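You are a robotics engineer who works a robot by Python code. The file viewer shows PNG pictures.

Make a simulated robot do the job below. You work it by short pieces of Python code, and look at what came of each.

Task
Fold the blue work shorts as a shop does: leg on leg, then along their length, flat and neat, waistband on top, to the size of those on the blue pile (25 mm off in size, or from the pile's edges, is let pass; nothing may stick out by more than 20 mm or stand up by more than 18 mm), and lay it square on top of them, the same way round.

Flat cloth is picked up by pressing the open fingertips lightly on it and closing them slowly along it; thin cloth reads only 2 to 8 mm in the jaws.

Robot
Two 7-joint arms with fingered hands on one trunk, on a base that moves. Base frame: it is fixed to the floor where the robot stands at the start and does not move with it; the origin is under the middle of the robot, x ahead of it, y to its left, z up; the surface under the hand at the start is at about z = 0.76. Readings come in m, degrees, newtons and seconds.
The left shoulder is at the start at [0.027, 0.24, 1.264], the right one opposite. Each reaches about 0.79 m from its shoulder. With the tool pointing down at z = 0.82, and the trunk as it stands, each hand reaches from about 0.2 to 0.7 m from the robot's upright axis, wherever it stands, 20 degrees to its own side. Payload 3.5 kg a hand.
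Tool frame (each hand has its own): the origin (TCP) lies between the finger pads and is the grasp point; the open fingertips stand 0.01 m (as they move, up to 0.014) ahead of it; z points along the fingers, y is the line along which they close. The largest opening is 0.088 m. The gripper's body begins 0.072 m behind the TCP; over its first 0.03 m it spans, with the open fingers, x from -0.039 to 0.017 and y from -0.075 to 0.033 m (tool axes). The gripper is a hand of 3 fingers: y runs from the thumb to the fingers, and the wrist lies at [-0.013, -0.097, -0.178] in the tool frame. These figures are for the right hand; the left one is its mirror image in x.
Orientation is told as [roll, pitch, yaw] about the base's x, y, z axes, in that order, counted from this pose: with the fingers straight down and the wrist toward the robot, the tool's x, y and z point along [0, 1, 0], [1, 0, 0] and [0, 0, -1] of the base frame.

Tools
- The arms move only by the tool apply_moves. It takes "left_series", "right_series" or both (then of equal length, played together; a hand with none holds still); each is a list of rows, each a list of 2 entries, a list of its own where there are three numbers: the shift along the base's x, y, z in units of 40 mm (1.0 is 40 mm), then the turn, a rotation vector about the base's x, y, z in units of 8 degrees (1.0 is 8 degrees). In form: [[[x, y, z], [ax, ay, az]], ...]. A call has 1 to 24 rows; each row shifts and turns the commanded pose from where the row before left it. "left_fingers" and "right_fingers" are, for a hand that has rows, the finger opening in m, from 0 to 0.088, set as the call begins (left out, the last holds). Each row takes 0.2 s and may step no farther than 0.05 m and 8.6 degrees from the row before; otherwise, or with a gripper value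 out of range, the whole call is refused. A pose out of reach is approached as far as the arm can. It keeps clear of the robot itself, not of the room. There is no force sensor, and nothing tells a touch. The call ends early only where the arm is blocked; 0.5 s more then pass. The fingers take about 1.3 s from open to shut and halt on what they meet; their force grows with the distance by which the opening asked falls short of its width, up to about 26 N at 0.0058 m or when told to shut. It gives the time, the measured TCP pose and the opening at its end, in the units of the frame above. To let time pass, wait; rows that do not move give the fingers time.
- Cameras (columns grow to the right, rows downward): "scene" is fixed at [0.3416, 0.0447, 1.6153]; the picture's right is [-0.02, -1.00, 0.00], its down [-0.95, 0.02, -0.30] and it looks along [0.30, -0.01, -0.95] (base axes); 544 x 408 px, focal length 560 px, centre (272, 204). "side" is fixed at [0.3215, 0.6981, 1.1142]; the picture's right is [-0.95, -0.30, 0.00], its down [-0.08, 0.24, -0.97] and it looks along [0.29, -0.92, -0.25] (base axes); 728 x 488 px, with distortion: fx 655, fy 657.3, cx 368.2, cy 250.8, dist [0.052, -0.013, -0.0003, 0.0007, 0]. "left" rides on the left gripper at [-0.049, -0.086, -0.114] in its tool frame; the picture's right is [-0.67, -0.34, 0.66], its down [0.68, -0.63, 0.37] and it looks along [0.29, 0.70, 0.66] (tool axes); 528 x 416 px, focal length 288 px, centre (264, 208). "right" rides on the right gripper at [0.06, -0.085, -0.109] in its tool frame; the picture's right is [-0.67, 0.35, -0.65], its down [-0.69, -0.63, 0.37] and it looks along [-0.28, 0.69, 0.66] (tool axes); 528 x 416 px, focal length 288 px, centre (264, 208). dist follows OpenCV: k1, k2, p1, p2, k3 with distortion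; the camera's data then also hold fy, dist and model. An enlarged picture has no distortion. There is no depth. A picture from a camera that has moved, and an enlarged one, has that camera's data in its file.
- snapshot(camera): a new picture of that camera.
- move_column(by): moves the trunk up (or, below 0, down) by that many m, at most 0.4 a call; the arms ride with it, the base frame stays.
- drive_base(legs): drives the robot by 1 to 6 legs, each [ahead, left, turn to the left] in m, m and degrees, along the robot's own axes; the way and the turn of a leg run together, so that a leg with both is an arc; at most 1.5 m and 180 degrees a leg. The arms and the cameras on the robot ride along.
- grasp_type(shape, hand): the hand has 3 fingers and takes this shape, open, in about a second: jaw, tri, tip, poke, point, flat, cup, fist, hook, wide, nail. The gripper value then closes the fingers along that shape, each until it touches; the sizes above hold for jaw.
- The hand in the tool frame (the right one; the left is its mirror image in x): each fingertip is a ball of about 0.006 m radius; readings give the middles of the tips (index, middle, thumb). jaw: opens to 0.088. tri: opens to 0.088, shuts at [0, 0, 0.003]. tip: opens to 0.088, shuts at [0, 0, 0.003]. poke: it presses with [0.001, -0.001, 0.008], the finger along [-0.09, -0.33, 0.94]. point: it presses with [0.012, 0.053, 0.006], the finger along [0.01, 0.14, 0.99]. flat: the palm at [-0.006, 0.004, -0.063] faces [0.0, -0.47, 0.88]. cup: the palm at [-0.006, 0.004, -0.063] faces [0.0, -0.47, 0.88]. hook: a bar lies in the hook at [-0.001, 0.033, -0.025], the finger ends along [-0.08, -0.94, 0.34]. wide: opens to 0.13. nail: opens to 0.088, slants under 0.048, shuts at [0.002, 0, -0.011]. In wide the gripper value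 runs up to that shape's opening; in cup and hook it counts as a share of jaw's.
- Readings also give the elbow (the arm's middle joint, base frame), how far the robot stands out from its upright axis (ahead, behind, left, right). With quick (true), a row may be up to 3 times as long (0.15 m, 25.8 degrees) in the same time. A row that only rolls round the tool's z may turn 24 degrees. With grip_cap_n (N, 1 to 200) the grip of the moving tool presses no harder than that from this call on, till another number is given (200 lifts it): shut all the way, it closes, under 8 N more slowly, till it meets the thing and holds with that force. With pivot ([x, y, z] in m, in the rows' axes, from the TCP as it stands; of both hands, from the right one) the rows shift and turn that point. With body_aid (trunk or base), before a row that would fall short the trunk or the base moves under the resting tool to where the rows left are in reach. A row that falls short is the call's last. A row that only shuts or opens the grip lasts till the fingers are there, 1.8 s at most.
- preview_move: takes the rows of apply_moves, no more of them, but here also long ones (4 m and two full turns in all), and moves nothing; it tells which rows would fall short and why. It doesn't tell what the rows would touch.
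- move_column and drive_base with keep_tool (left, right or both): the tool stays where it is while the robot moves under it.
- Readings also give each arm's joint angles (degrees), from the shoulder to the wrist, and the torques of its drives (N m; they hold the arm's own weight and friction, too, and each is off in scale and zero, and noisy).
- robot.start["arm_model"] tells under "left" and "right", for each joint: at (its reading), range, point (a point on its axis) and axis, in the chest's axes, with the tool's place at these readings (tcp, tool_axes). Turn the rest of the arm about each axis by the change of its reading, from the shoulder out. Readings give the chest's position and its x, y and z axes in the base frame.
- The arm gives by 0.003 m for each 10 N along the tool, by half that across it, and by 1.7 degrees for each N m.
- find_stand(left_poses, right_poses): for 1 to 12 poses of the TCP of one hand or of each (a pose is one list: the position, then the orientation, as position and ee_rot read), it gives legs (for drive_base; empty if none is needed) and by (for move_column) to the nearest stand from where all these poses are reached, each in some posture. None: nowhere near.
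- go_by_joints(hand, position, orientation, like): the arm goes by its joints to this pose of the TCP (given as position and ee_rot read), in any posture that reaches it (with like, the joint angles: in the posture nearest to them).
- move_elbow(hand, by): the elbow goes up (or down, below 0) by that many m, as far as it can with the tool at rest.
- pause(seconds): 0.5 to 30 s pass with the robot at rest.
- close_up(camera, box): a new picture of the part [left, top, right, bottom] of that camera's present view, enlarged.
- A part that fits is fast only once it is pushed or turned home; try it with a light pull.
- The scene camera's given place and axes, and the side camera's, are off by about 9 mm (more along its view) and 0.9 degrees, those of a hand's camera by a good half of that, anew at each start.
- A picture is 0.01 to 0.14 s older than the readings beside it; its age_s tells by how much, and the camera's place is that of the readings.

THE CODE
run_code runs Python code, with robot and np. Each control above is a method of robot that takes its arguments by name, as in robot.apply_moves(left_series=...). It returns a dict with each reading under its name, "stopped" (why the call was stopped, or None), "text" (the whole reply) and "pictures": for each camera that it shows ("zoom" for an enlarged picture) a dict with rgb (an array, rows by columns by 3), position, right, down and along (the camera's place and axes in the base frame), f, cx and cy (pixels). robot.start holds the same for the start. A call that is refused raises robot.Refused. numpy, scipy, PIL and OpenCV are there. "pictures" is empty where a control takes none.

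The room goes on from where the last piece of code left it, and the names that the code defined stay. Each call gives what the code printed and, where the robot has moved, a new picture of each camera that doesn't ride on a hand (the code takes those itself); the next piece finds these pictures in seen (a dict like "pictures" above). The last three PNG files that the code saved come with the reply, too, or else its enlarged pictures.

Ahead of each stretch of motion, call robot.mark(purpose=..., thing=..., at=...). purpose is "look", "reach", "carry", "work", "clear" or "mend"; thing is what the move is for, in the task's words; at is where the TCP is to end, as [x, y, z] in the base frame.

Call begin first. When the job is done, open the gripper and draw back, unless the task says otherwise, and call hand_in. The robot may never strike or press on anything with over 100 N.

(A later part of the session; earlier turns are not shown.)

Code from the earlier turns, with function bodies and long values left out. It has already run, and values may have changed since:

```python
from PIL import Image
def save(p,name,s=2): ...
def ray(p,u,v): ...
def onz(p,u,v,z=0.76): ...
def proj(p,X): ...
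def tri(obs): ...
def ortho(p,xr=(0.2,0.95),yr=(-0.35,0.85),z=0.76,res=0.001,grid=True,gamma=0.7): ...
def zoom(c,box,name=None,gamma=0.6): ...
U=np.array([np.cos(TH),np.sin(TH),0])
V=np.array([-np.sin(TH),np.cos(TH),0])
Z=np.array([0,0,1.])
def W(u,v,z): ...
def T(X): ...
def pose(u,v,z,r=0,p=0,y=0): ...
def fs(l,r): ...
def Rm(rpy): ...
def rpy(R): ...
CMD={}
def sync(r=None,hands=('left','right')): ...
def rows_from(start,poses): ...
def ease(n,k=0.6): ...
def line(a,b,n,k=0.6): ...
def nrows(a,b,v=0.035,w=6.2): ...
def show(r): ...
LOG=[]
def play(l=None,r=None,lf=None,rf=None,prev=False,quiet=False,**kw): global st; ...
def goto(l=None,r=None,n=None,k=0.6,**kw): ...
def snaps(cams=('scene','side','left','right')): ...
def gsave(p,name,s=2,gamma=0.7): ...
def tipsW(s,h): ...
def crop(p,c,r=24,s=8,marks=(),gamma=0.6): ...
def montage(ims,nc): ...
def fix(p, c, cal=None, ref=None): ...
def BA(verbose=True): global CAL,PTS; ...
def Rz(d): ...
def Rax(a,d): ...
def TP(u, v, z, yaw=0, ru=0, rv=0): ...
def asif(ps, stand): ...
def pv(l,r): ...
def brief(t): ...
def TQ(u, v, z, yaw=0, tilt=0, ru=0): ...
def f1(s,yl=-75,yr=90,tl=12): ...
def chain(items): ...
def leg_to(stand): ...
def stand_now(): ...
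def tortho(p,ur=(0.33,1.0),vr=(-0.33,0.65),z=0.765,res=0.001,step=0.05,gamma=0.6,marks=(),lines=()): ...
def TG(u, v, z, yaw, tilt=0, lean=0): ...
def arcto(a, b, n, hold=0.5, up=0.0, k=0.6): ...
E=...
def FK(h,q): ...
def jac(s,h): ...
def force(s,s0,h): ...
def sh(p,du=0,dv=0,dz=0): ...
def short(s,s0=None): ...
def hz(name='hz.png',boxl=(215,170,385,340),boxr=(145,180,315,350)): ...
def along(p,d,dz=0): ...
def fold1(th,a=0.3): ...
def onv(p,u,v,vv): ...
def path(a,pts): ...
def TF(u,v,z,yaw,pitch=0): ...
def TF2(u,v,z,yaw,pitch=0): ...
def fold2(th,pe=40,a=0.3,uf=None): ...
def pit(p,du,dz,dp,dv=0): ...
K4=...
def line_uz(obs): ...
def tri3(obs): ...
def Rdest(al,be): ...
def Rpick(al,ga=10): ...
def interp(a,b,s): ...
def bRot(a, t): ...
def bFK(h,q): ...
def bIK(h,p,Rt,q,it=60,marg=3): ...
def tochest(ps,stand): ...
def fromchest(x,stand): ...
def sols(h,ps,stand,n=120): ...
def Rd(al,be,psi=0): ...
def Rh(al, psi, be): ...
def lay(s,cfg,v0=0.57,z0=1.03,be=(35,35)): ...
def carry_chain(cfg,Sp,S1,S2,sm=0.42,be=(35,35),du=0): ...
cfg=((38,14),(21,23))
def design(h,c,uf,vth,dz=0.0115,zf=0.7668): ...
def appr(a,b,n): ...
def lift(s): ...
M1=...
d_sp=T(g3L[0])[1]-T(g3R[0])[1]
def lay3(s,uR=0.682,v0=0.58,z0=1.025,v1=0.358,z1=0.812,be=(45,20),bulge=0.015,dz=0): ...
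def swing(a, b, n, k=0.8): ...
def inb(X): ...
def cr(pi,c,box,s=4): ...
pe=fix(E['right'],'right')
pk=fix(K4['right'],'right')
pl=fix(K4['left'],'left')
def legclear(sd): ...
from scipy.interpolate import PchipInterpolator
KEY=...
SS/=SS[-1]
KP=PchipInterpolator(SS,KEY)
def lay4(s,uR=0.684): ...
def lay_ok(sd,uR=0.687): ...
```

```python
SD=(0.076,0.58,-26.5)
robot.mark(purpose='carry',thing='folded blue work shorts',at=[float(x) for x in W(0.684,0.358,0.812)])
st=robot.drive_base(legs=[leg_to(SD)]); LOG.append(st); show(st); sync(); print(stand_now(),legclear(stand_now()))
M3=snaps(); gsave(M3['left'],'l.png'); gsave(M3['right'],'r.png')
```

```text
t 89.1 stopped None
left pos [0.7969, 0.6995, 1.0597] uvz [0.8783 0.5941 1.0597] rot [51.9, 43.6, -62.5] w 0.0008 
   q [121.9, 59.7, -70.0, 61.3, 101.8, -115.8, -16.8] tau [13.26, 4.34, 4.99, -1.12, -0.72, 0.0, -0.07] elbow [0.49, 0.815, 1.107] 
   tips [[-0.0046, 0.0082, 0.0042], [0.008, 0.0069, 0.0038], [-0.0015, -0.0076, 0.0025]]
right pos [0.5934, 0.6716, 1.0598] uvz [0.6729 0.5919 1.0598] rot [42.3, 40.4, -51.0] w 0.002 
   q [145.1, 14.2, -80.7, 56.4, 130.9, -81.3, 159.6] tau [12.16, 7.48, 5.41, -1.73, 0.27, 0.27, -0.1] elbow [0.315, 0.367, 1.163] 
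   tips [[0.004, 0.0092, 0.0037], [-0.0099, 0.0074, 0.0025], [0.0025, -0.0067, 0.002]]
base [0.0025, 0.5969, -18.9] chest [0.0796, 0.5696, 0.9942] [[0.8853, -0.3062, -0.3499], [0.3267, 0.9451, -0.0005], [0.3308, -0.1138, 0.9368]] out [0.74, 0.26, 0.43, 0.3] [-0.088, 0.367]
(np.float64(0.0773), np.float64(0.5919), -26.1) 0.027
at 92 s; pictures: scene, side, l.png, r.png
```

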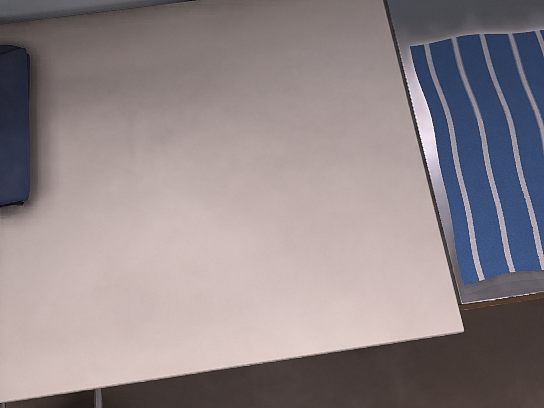

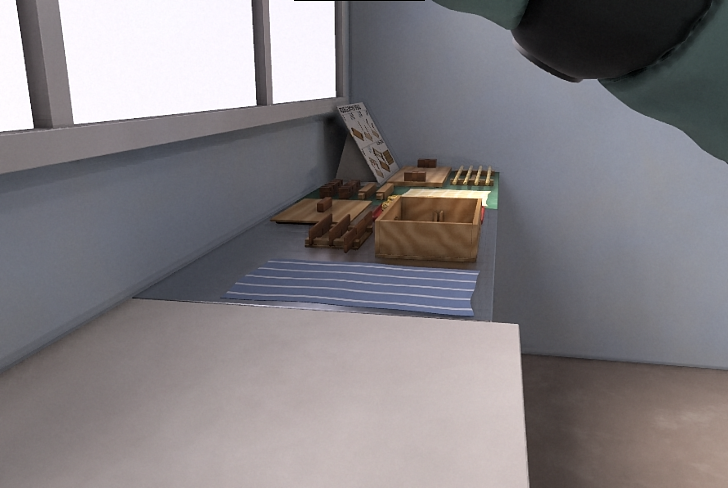

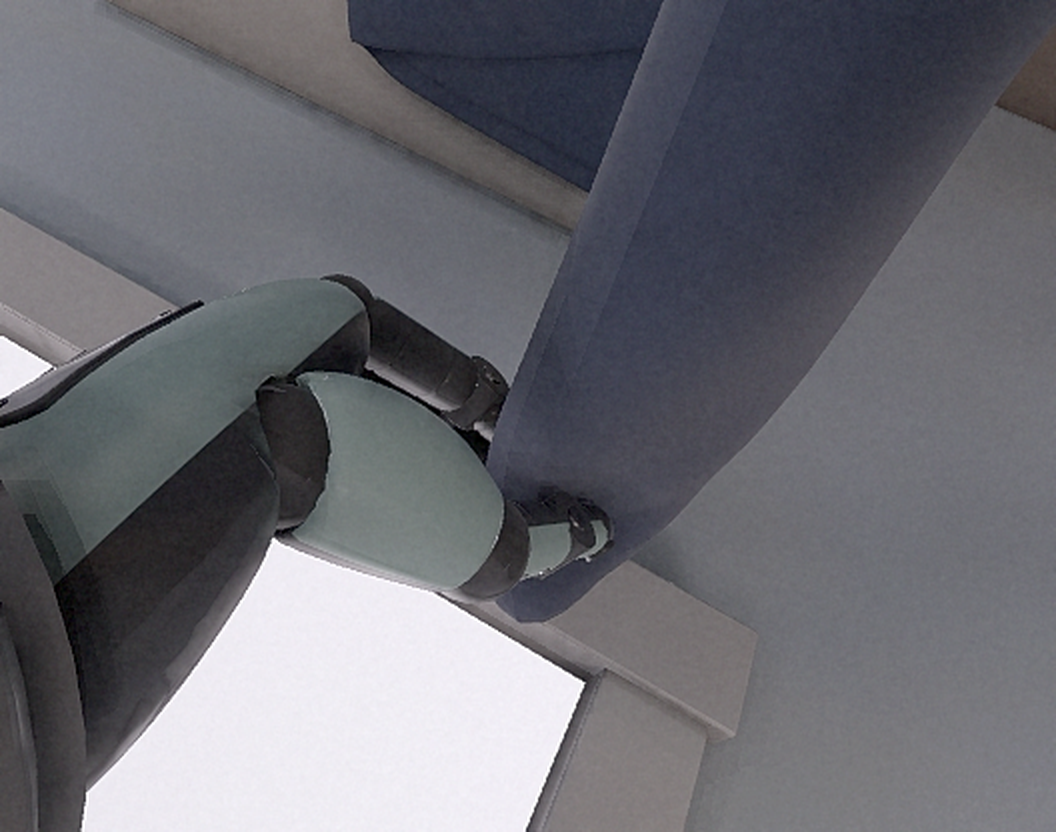

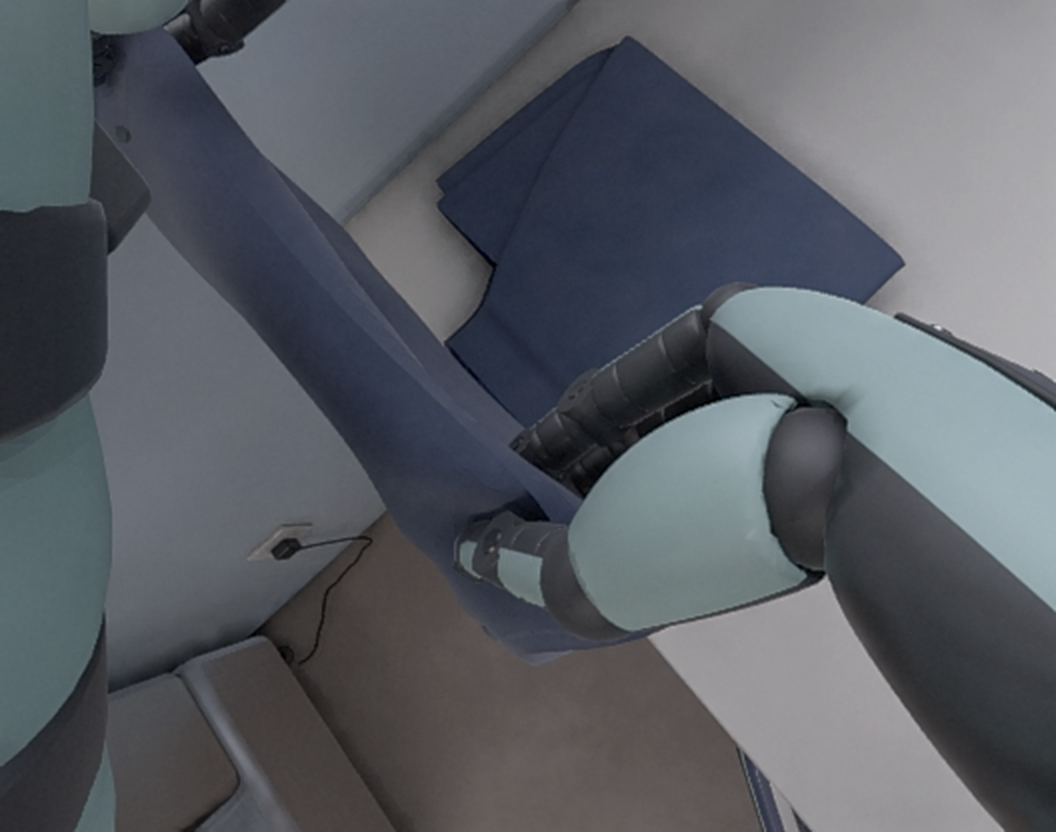

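```python
pr=fix(M3['right'],'right')
for nm,px,z in (('far fold',(628,36),0.792),('near fold',(905,263),0.792),('waist far',(445,343),0.792),('hem corner',(437,181),0.783),('hem2',(437,203),0.78)):
    print(nm,T(onz(pr,px[0]/2,px[1]/2,z)).round(4))
print('hem corner',tri3([(M3,'right',218.5,90.5),(M1,'left',176.5,76)]))
for z in (0.9,0.93): print(z,[T(onz(pr,u/2,v/2,z)).round(3).tolist() for u,v in [(345,232),(400,295),(450,352),(515,425)]])
d_sp=0.2055
ss=ease(22,0.7); ps=[lay4(s) for s in ss]
# blend out the small start offset
off=[CMD[h][0]-lay4(0)[i][0] for i,h in enumerate(('left','right'))]; print([T(o) for o in off])
l=[(p[0][0]+off[0]*max(0,1-s/0.25),p[0][1]) for p,s in zip(ps,ss)]; r=[(p[1][0]+off[1]*max(0,1-s/0.25),p[1][1]) for p,s in zip(ps,ss)]
q=play(l,r,prev=True)
print(np.array([T(p[0]) for p in r]).round(3).tolist())
```

```text
far fold [0.9306 0.3283 0.792 ]
near fold [0.6625 0.3296 0.792 ]
waist far [0.847  0.5942 0.792 ]
hem corner [0.9614 0.5112 0.783 ]
hem2 [0.9485 0.5234 0.78  ]
hem corner (array([0.9605, 0.5115, 0.7834]), [[0.1, 0.3], [-0.2, -0.1]])
0.9 [[0.894, 0.587, 0.9], [0.838, 0.588, 0.9], [0.791, 0.588, 0.9], [0.734, 0.588, 0.9]]
0.93 [[0.87, 0.585, 0.93], [0.82, 0.585, 0.93], [0.777, 0.585, 0.93], [0.726, 0.585, 0.93]]
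[array([-0.0112,  0.0141, -0.0003]), array([-0.0111,  0.0119, -0.0002])]
every row is in reach
left fingertips at the last pose, as now bent (base frame): [[0.839, 0.462, 0.803], [0.848, 0.464, 0.812], [0.834, 0.475, 0.812]]
right fingertips at the last pose, as now bent (base frame): [[0.642, 0.437, 0.808], [0.63, 0.434, 0.803], [0.633, 0.448, 0.813]]
[[0.674, 0.591, 1.053], [0.675, 0.589, 1.044], [0.676, 0.587, 1.033], [0.678, 0.584, 1.019], [0.68, 0.58, 1.003], [0.682, 0.574, 0.985], [0.684, 0.566, 0.968], [0.684, 0.553, 0.953], [0.684, 0.536, 0.942], [0.684, 0.516, 0.933], [0.684, 0.498, 0.921], [0.684, 0.48, 0.909], [0.684, 0.462, 0.896], [0.684, 0.446, 0.883], [0.684, 0.43, 0.871], [0.684, 0.415, 0.859], [0.684, 0.402, 0.848], [0.684, 0.39, 0.838], [0.684, 0.379, 0.829], [0.684, 0.37, 0.822], [0.684, 0.363, 0.816], [0.684, 0.358, 0.812]]
at 92 s; pictures: scene, side
```

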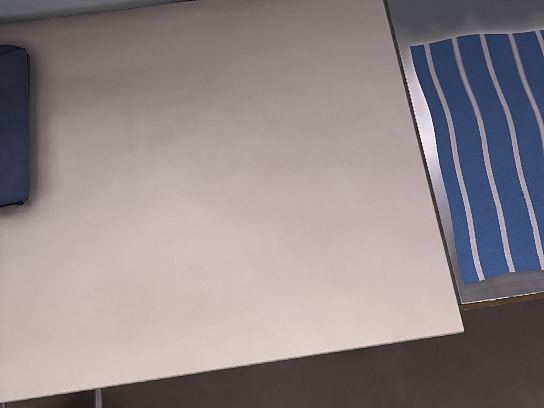

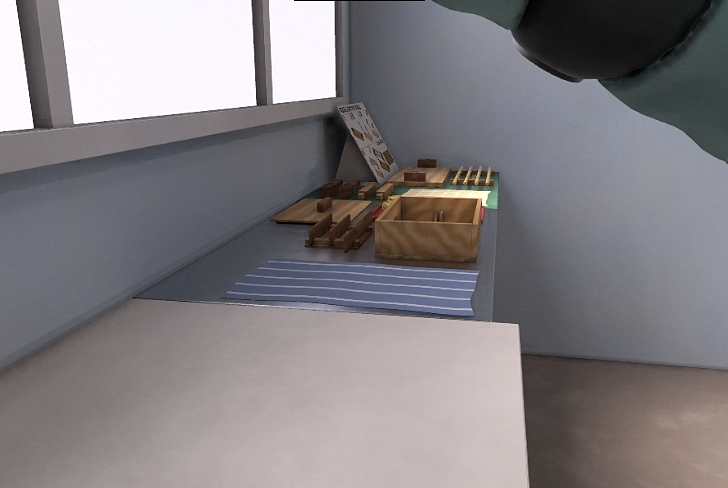

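```python
ss=ease(22,0.7)*0.975; ps=[lay4(s,0.687) for s in ss]
off=[CMD[h][0]-lay4(0,0.687)[i][0] for i,h in enumerate(('left','right'))]
l=[(p[0][0]+off[0]*max(0,1-s/0.25),p[0][1]) for p,s in zip(ps,ss)]; r=[(p[1][0]+off[1]*max(0,1-s/0.25),p[1][1]) for p,s in zip(ps,ss)]
q=play(l,r,prev=True)
if 'every row' in q['text']:
    robot.mark(purpose='carry',thing='folded blue work shorts onto the blue pile',at=[float(x) for x in W(0.687,0.358,0.812)])
    play(l,r)
    M4=snaps(); gsave(M4['left'],'l.png'); gsave(M4['right'],'r.png'); z1=zoom('scene',(0,20,150,230),'z1.png')
```

```text
every row is in reach
left fingertips at the last pose, as now bent (base frame): [[0.841, 0.47, 0.808], [0.85, 0.471, 0.817], [0.836, 0.483, 0.817]]
right fingertips at the last pose, as now bent (base frame): [[0.645, 0.444, 0.813], [0.632, 0.441, 0.808], [0.635, 0.455, 0.819]]
t 97.2 stopped None
left pos [0.8414, 0.4731, 0.8171] uvz [0.8941 0.3639 0.8171] rot [43.3, 20.0, -67.8] w 0.0004 
   q [106.7, 23.1, -67.5, 25.3, 76.4, -65.6, -20.5] tau [16.44, 4.77, 2.69, 0.5, -0.1, 0.39, 0.08] elbow [0.488, 0.648, 0.988] 
   tips [[-0.0069, 0.0072, 0.0038], [0.008, 0.0069, 0.0038], [-0.0014, -0.0086, 0.003]]
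right pos [0.6359, 0.4491, 0.817] uvz [0.6872 0.3659 0.817 ] rot [29.3, 19.0, -58.4] w 0.0016 
   q [125.7, 31.8, -101.8, 83.3, 97.3, -67.6, 158.1] tau [13.7, 5.63, 4.96, -1.15, -0.05, -0.22, -0.04] elbow [0.335, 0.239, 1.085] 
   tips [[0.005, 0.0096, 0.004], [-0.0099, 0.0074, 0.0025], [0.0025, -0.0056, 0.0019]]
base [0.0024, 0.5966, -18.9] chest [0.0801, 0.569, 0.9937] [[0.885, -0.3059, -0.351], [0.3265, 0.9452, -0.0005], [0.3319, -0.1142, 0.9364]] out [0.86, 0.26, 0.3, 0.3] [-0.088, 0.367]
at 97 s; pictures: scene, side, l.png, r.png, z1.png
```

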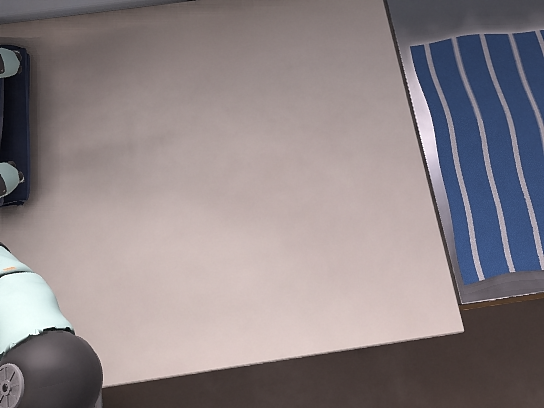

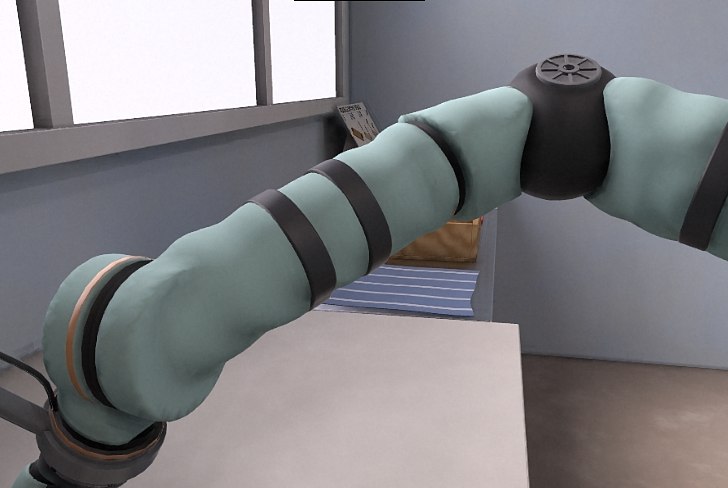

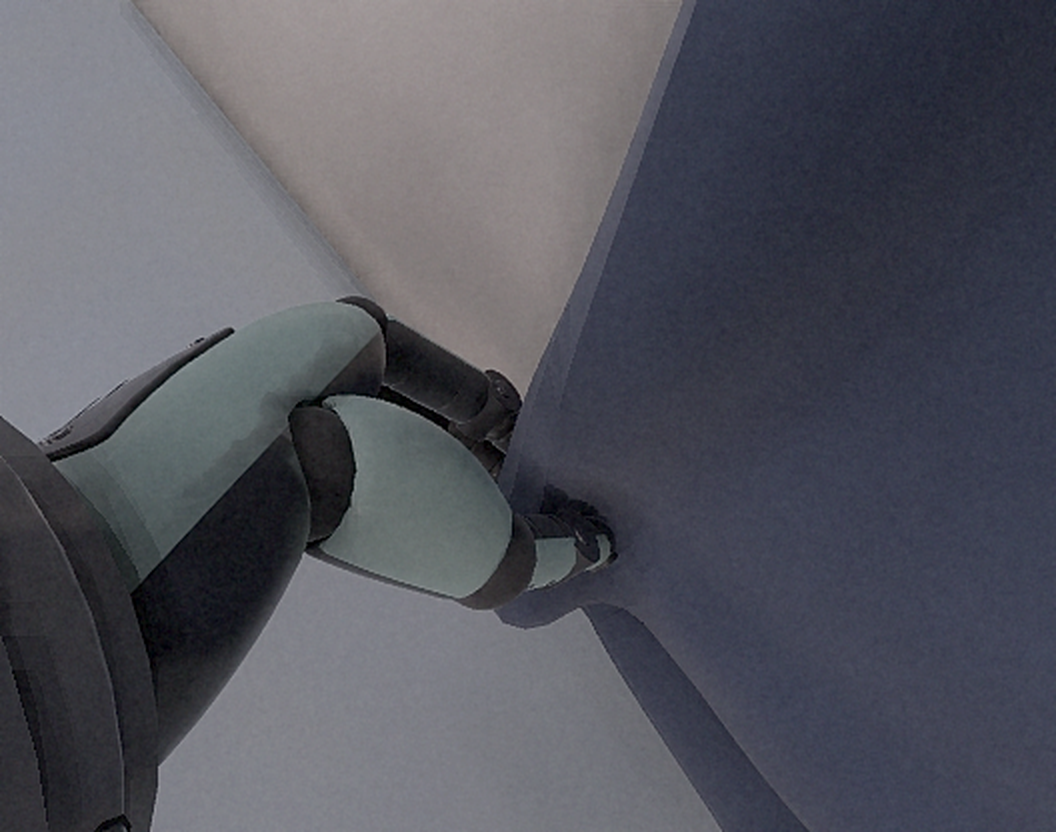

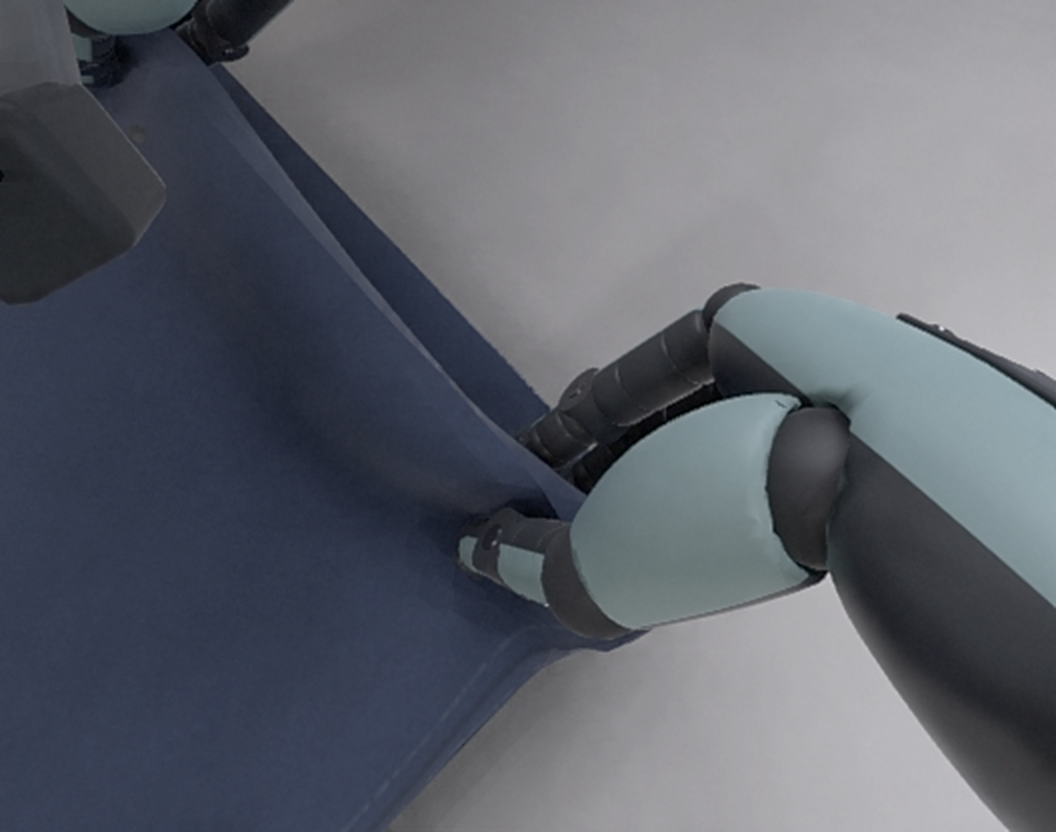

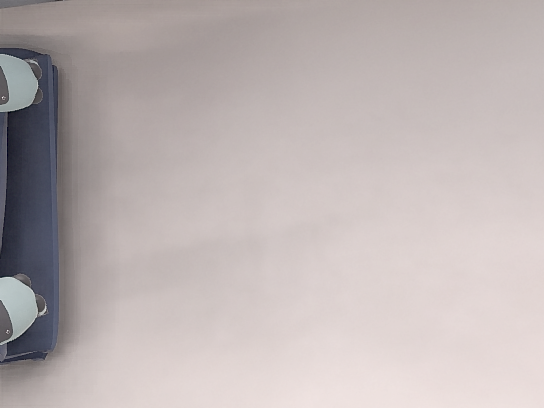

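```python
PILE=[(0.654,0.324),(0.928,0.324),(0.958,0.512),(0.946,0.524),(0.868,0.524),(0.842,0.556),(0.841,0.590),(0.650,0.590)]
Image.fromarray(np.hstack([tortho(fix(M4[c],c),(0.6,1.0),(0.28,0.62),z,0.0006,0.02,lines=[PILE],marks=[T(st['left_position']),T(st['right_position'])]) for c,z in (('left',0.795),('right',0.802))])).save('o1.png')
print('nose near corner',tri3([(M4,'right',305,325),(M4,'scene',2,205)]))
print('nose far corner',[T(onz(fix(M4['left'],'left'),260,313,z)).round(3) for z in (0.825,0.835)])
z1=zoom('scene',(0,160,70,230),'z1.png'); z2=zoom('scene',(0,30,70,100),'z2.png')
```

```text
nose near corner (array([0.6498, 0.3623, 0.7981]), [[-0.0, 0.2], [-0.0, -0.0]])
nose far corner [array([0.951, 0.373, 0.825]), array([0.921, 0.376, 0.835])]
at 97 s; pictures: o1.png, z1.png, z2.png
```

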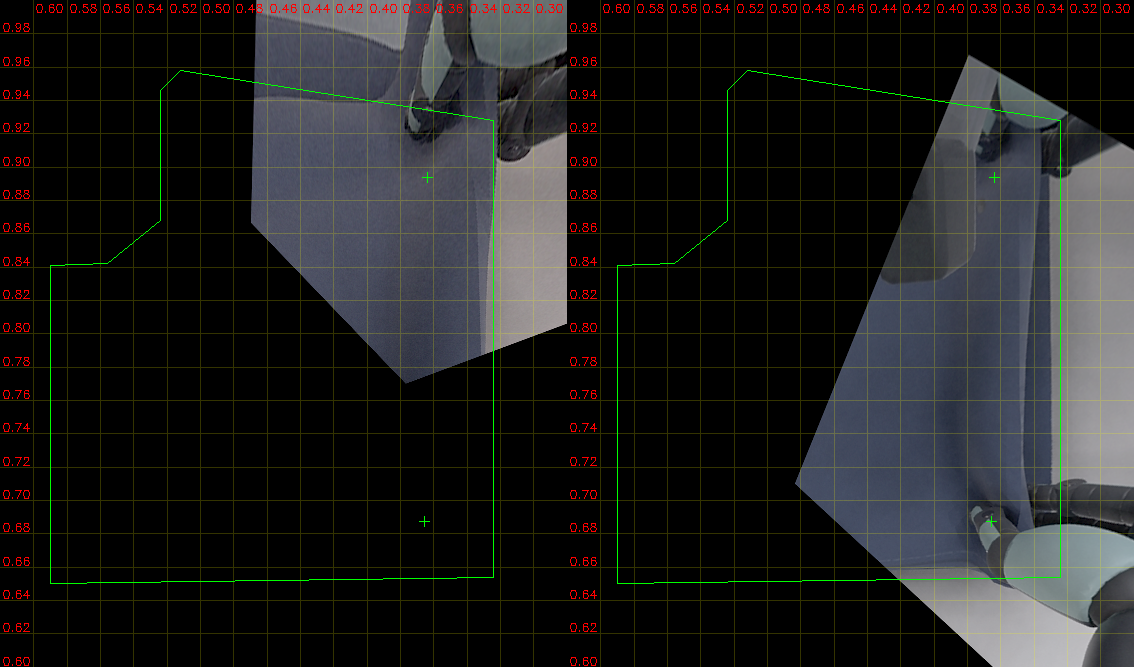

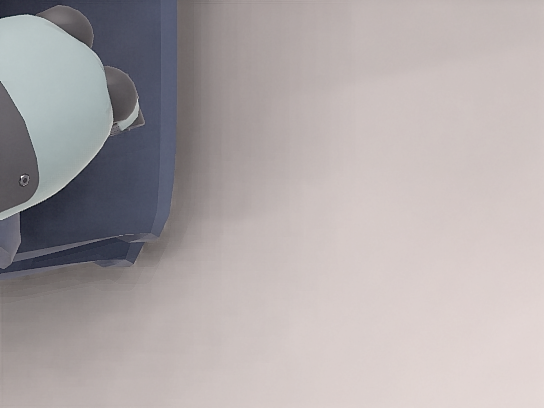

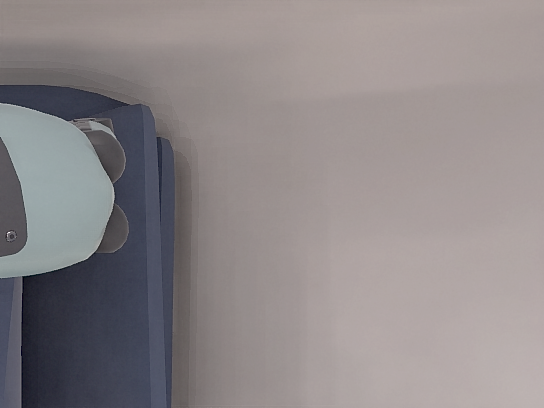

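```python
e=lay4(1,0.683); e=(sh(e[0],0,0.001,0),sh(e[1],0,0.0,0))
def rl(p,du,dv,dz,db): return (p[0]+W(du,dv,dz),Rax(U,db)@p[1])
seq=[(0,-0.001,0.002,-2),(0,-0.007,0.003,-6),(-0.001,-0.017,0.004,-11),(-0.002,-0.029,0.005,-16),(-0.004,-0.041,0.006,-20),(-0.006,-0.052,0.007,-23),(-0.010,-0.061,0.012,-25),(-0.016,-0.064,0.028,-25),(-0.022,-0.058,0.048,-23),(-0.026,-0.05,0.062,-21)]
l=line(CMD['left'],e[0],2,0); r=line(CMD['right'],e[1],2,0)
l2=[rl(e[0],*s) for s in seq]; r2=[rl(e[1],s[0]*0.3,s[1],s[2],s[3]*0.8) for s in seq]
q=play(l+l2,r+r2,prev=True)
if 'every row' in q['text']:
    play(l,r,quiet=True); short(st)
    robot.mark(purpose='clear',thing='folded blue work shorts on the blue pile',at=[float(x) for x in r2[-1][0]])
    play(l2,r2,lf=0.036,rf=0.036)
    M5=snaps(); gsave(M5['left'],'l.png'); gsave(M5['right'],'r.png'); z1=zoom('scene',(0,20,150,230),'z1.png')
```

```text
every row is in reach
left fingertips at the last pose, as now bent (base frame): [[0.817, 0.408, 0.866], [0.828, 0.412, 0.875], [0.814, 0.424, 0.87]]
right fingertips at the last pose, as now bent (base frame): [[0.641, 0.385, 0.872], [0.627, 0.381, 0.867], [0.631, 0.397, 0.873]]
left [0.8901 0.358  0.8121] cmd [0.8885 0.359  0.812 ] w 0.0 tips [[0.8911, 0.3536, 0.8044], [0.9022, 0.3542, 0.8139], [0.8888, 0.3679, 0.8133]] F None
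right [0.6835 0.359  0.812 ] cmd [0.683 0.358 0.812] w 0.0016 tips [[0.6928, 0.3536, 0.808], [0.6787, 0.3515, 0.803], [0.6841, 0.3652, 0.8133]] F None
t 101.4 stopped None
left pos [0.8171, 0.4157, 0.8736] uvz [0.8628 0.31   0.8736] rot [37.6, -1.1, -68.7] w 0.0372 
   q [106.0, 33.2, -66.5, 48.8, 73.3, -58.0, 0.4] tau [15.91, 4.98, 4.84, 0.38, -0.06, 0.28, 0.06] elbow [0.504, 0.698, 1.003] 
   tips [[-0.0049, 0.0235, 0.0032], [0.0086, 0.0237, 0.003], [-0.0002, -0.025, 0.002]]
right pos [0.6312, 0.3905, 0.8736] uvz [0.6752 0.3083 0.8736] rot [21.9, 2.9, -59.6] w 0.0376 
   q [134.7, 34.8, -107.0, 86.4, 100.6, -80.0, 156.1] tau [13.26, 4.67, 5.05, -2.72, -0.33, -0.09, 0.0] elbow [0.316, 0.241, 1.135] 
   tips [[0.0053, 0.024, 0.0024], [-0.0089, 0.0245, 0.0027], [0.0003, -0.025, 0.0021]]
base [0.0024, 0.5966, -18.9] chest [0.0792, 0.5692, 0.9957] [[0.886, -0.3063, -0.3481], [0.3266, 0.9452, -0.0004], [0.3291, -0.1133, 0.9375]] out [0.86, 0.26, 0.33, 0.3] [-0.088, 0.367]
at 101 s; pictures: scene, side, l.png, r.png, z1.png
```

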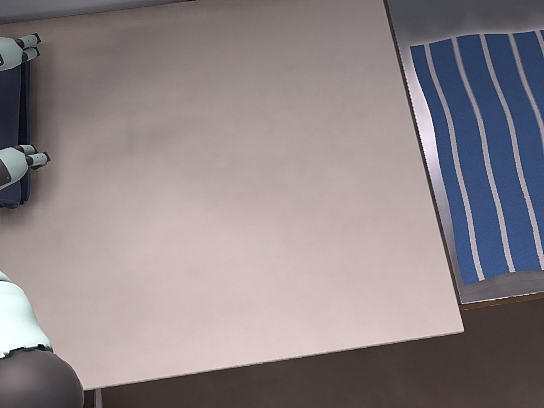

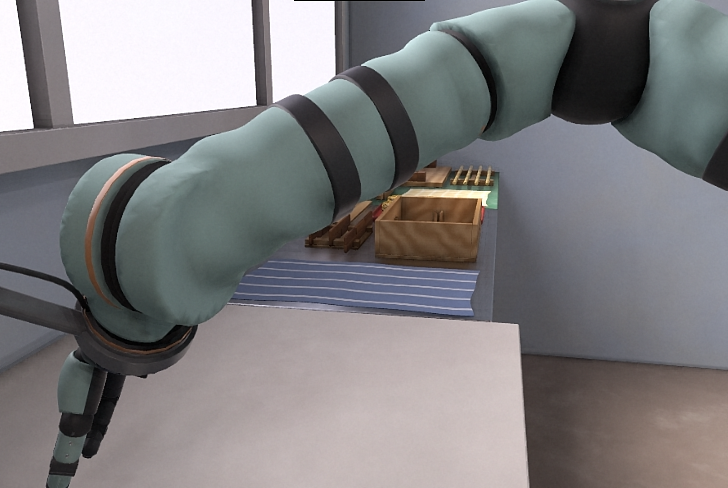

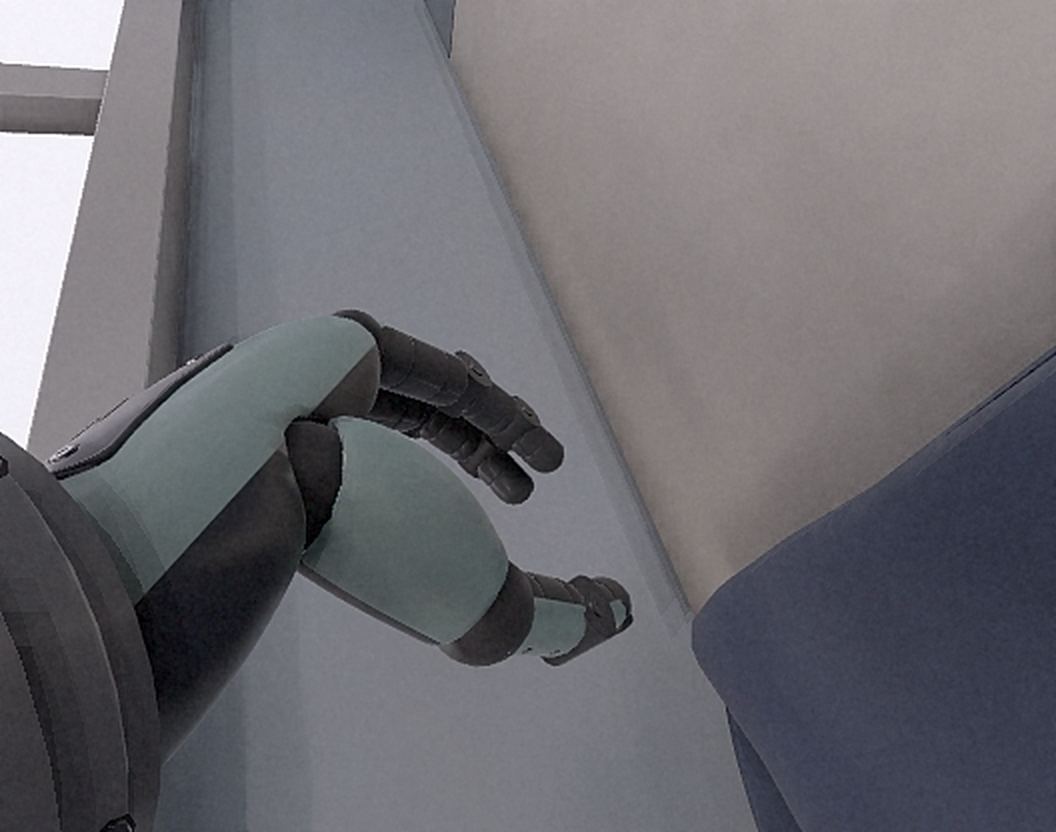

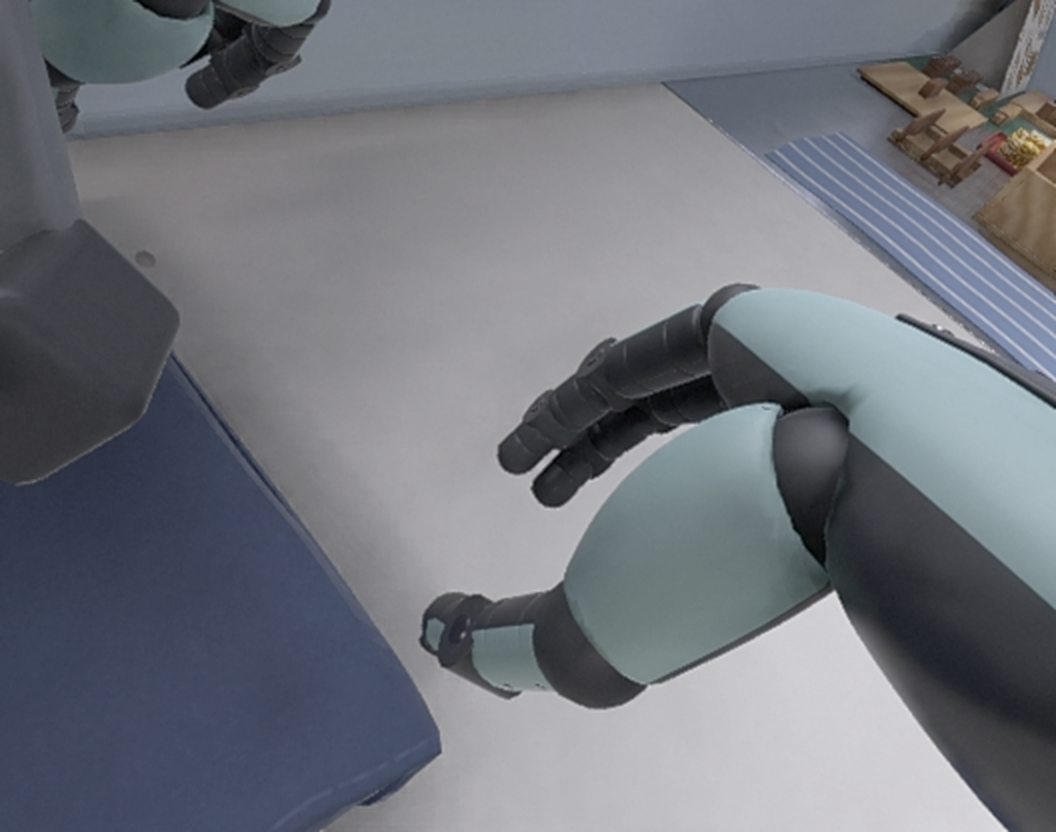

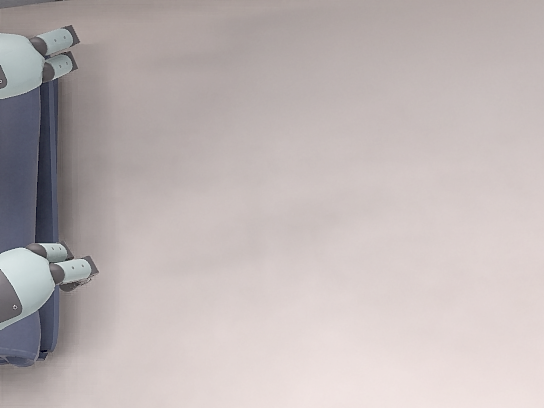

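```python
tl=TF(0.60,0.63,0.96,-12,0); tr=TF(0.53,0.27,0.93,5,0)
n=15
l=[(p+Z*0.02*np.sin(np.pi*(i+1)/n),R) for i,(p,R) in enumerate(line(CMD['left'],tl,n))]; r=line(CMD['right'],tr,n)
q=play(l,r,prev=True)
if 'every row' in q['text']:
    robot.mark(purpose='clear',thing='folded blue work shorts on the blue pile',at=[float(x) for x in tr[0]])
    play(l,r,lf=0.088,rf=0.088)
    N1=snaps(); gsave(N1['left'],'l.png'); gsave(N1['right'],'r.png')
    Image.fromarray(np.hstack([tortho(fix(N1[c],c),(0.6,1.0),(0.28,0.64),0.806,0.0006,0.02,lines=[PILE]) for c in ('left','right')])).save('o1.png')
```

```text
every row is in reach
left fingertips at the last pose, as now bent (base frame): [[0.54, 0.694, 0.957], [0.541, 0.708, 0.957], [0.492, 0.703, 0.958]]
right fingertips at the last pose, as now bent (base frame): [[0.514, 0.345, 0.927], [0.517, 0.331, 0.927], [0.467, 0.329, 0.928]]
t 105.5 stopped None
left pos [0.5158, 0.7013, 0.9603] uvz [0.5996 0.6311 0.9603] rot [0.0, 0.1, -4.8] w 0.0832 
   q [117.7, 103.1, -65.7, 140.6, 121.0, -107.2, 114.3] tau [5.55, 0.84, 4.46, -2.69, -0.32, -0.06, 0.1] elbow [0.372, 1.004, 1.102] 
   tips [[-0.0054, 0.0488, 0.0013], [0.0086, 0.0496, 0.0026], [0.0008, -0.0494, 0.0016]]
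right pos [0.4917, 0.3347, 0.9302] uvz [0.5298 0.2704 0.9302] rot [0.0, 0.0, 12.3] w 0.0832 
   q [133.7, 71.1, -95.0, 117.5, 104.3, -63.2, 66.6] tau [9.99, 1.44, 5.78, -1.84, -0.19, 0.24, 0.03] elbow [0.195, 0.099, 1.143] 
   tips [[0.0053, 0.049, 0.0026], [-0.0098, 0.0501, 0.0028], [0.0, -0.0498, 0.0009]]
base [0.0024, 0.5966, -18.9] chest [0.0783, 0.5696, 0.9946] [[0.8859, -0.3062, -0.3484], [0.3265, 0.9452, -0.0005], [0.3295, -0.1134, 0.9373]] out [0.61, 0.26, 0.57, 0.48] [-0.088, 0.367]
at 106 s; pictures: scene, side, l.png, r.png, o1.png
```

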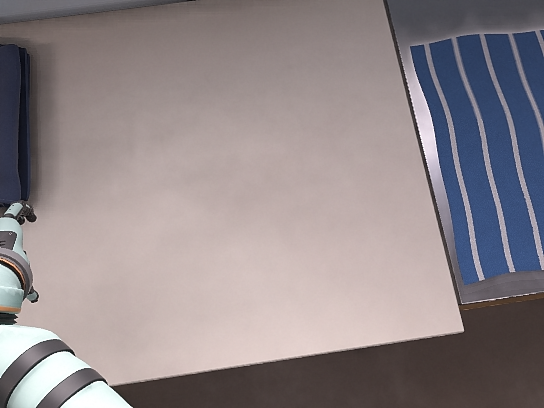

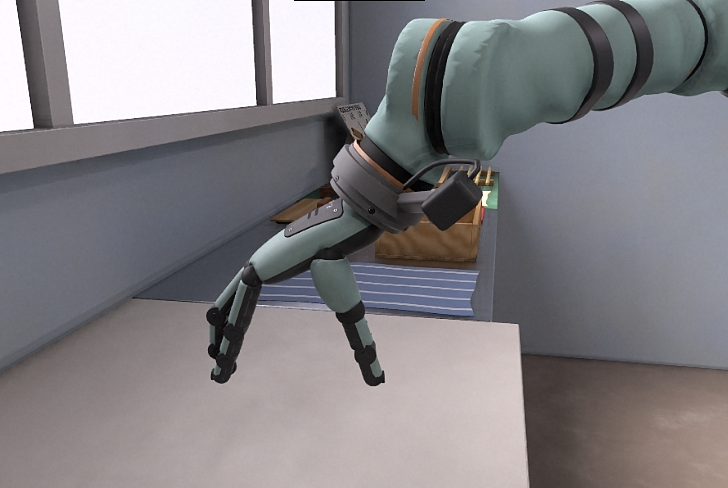

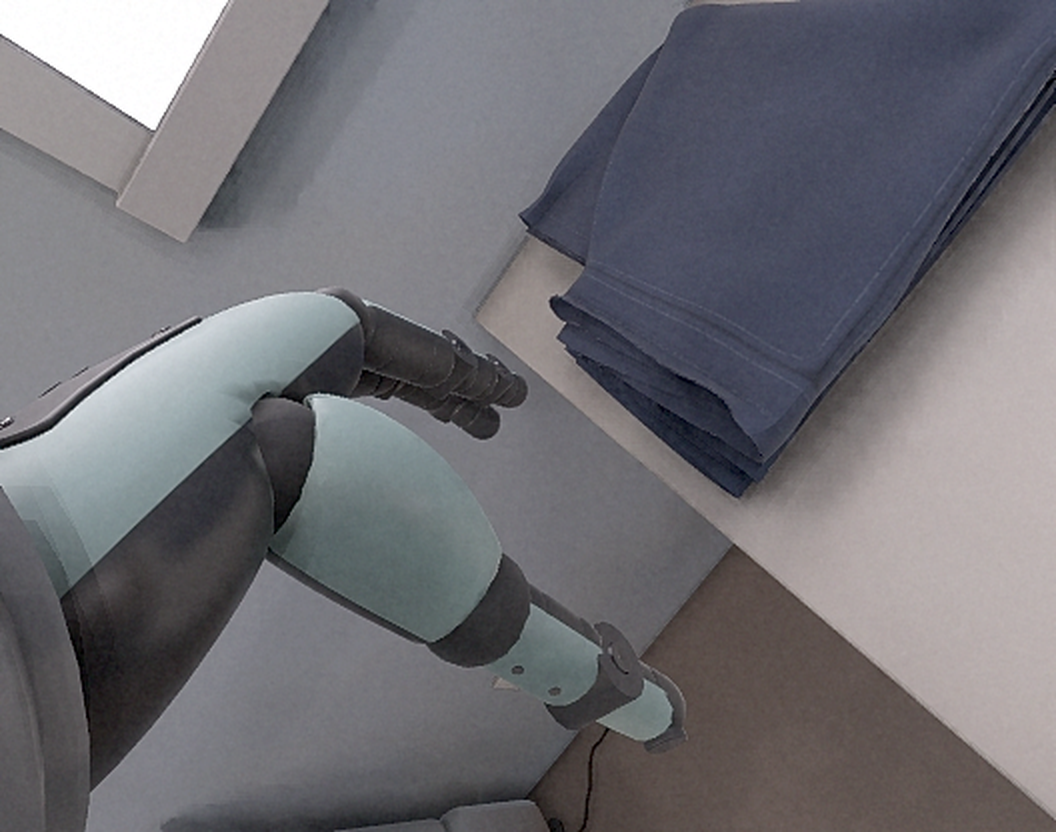

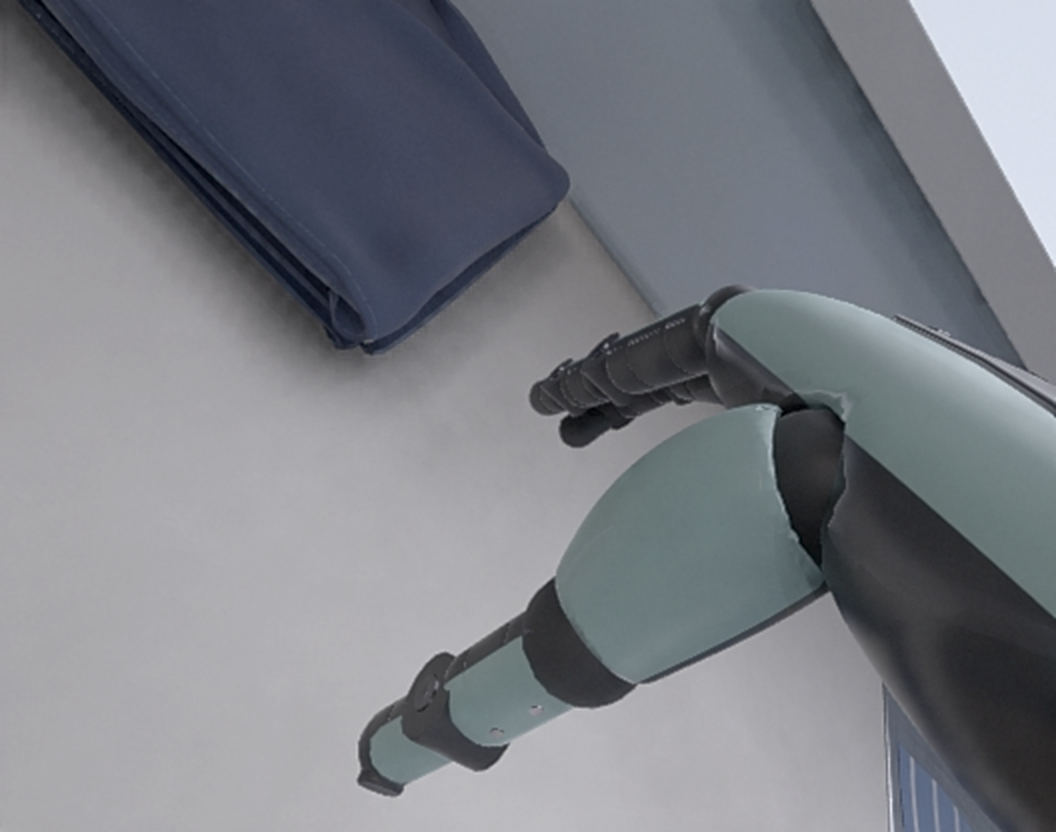

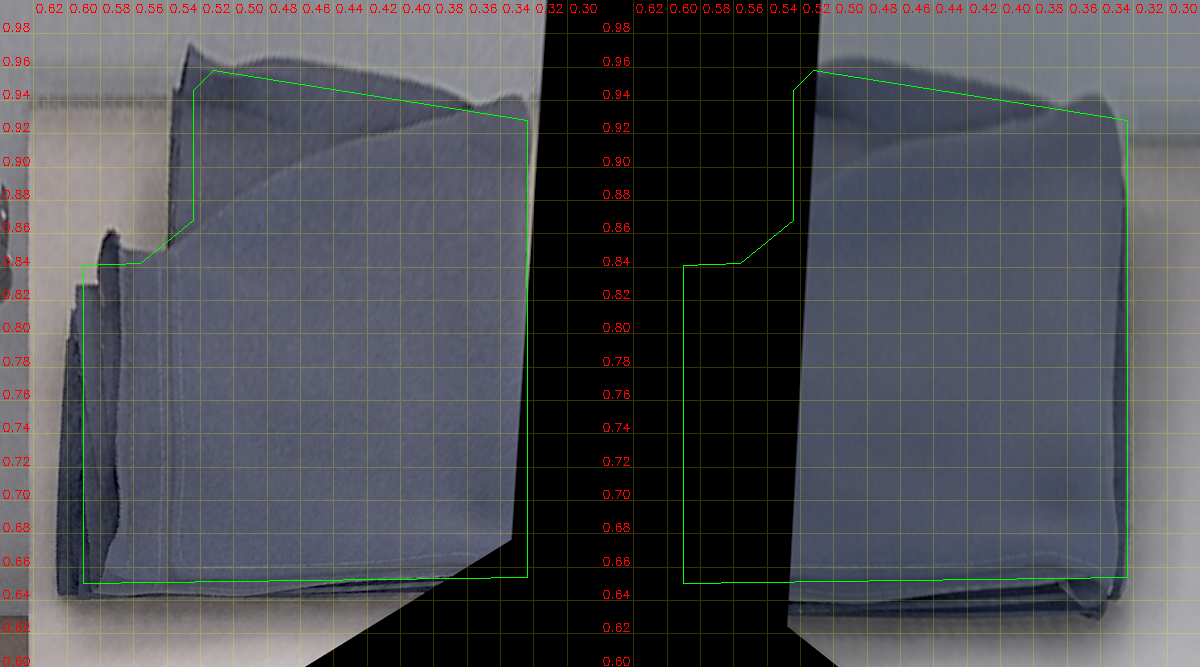

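```python
ZA=zoom('left',(255,130,425,264),'z1.png',0.5); ZB=zoom('right',(130,60,300,194),'z2.png',0.5); ZC=zoom('left',(245,0,415,134),'z3.png',0.5)
```

```text
at 106 s; pictures: z1.png, z2.png, z3.png
```

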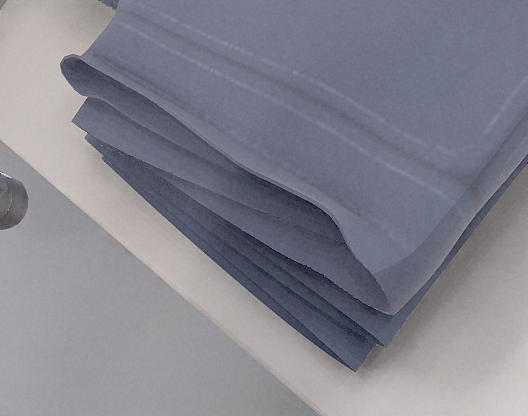

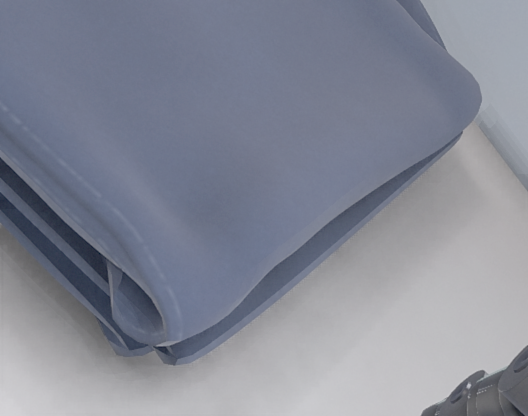

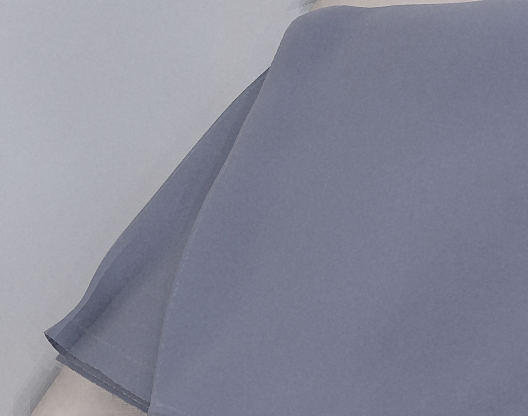

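```python
tr=TF2(0.56,0.165,0.826,29,45)
print((tr[1][:,2]@np.array([U,V,Z]).T))
def campose(h,ps,ref):
    s=ref['st']; R=Rm(s[h+'_ee_rot']); p=fix(ref[h],h); q=dict(p); M=ps[1]@R.T
    q['position']=ps[0]+M@(p['position']-s[h+'_position'])
    for k in ('right','down','along'): q[k]=M@p[k]
    return q
cpz=campose('right',tr,N1); print(T(cpz['position']),[proj(cpz,W(u,v,0.81)).round(0).tolist() for u,v in PILE])
q=goto(None,tr,prev=True)
```

```text
[ 0.6184  0.3428 -0.7071]
[0.4193 0.1508 0.8469] [[140.0, 151.0], [222.0, 205.0], [166.0, 146.0], [160.0, 140.0], [139.0, 122.0], [119.0, 104.0], [108.0, 92.0], [-7.0, -5.0]]
every row is in reach
right fingertips at the last pose, as now bent (base frame): [[0.561, 0.259, 0.859], [0.57, 0.249, 0.859], [0.507, 0.214, 0.789]]
at 106 s; pictures: scene, side
```

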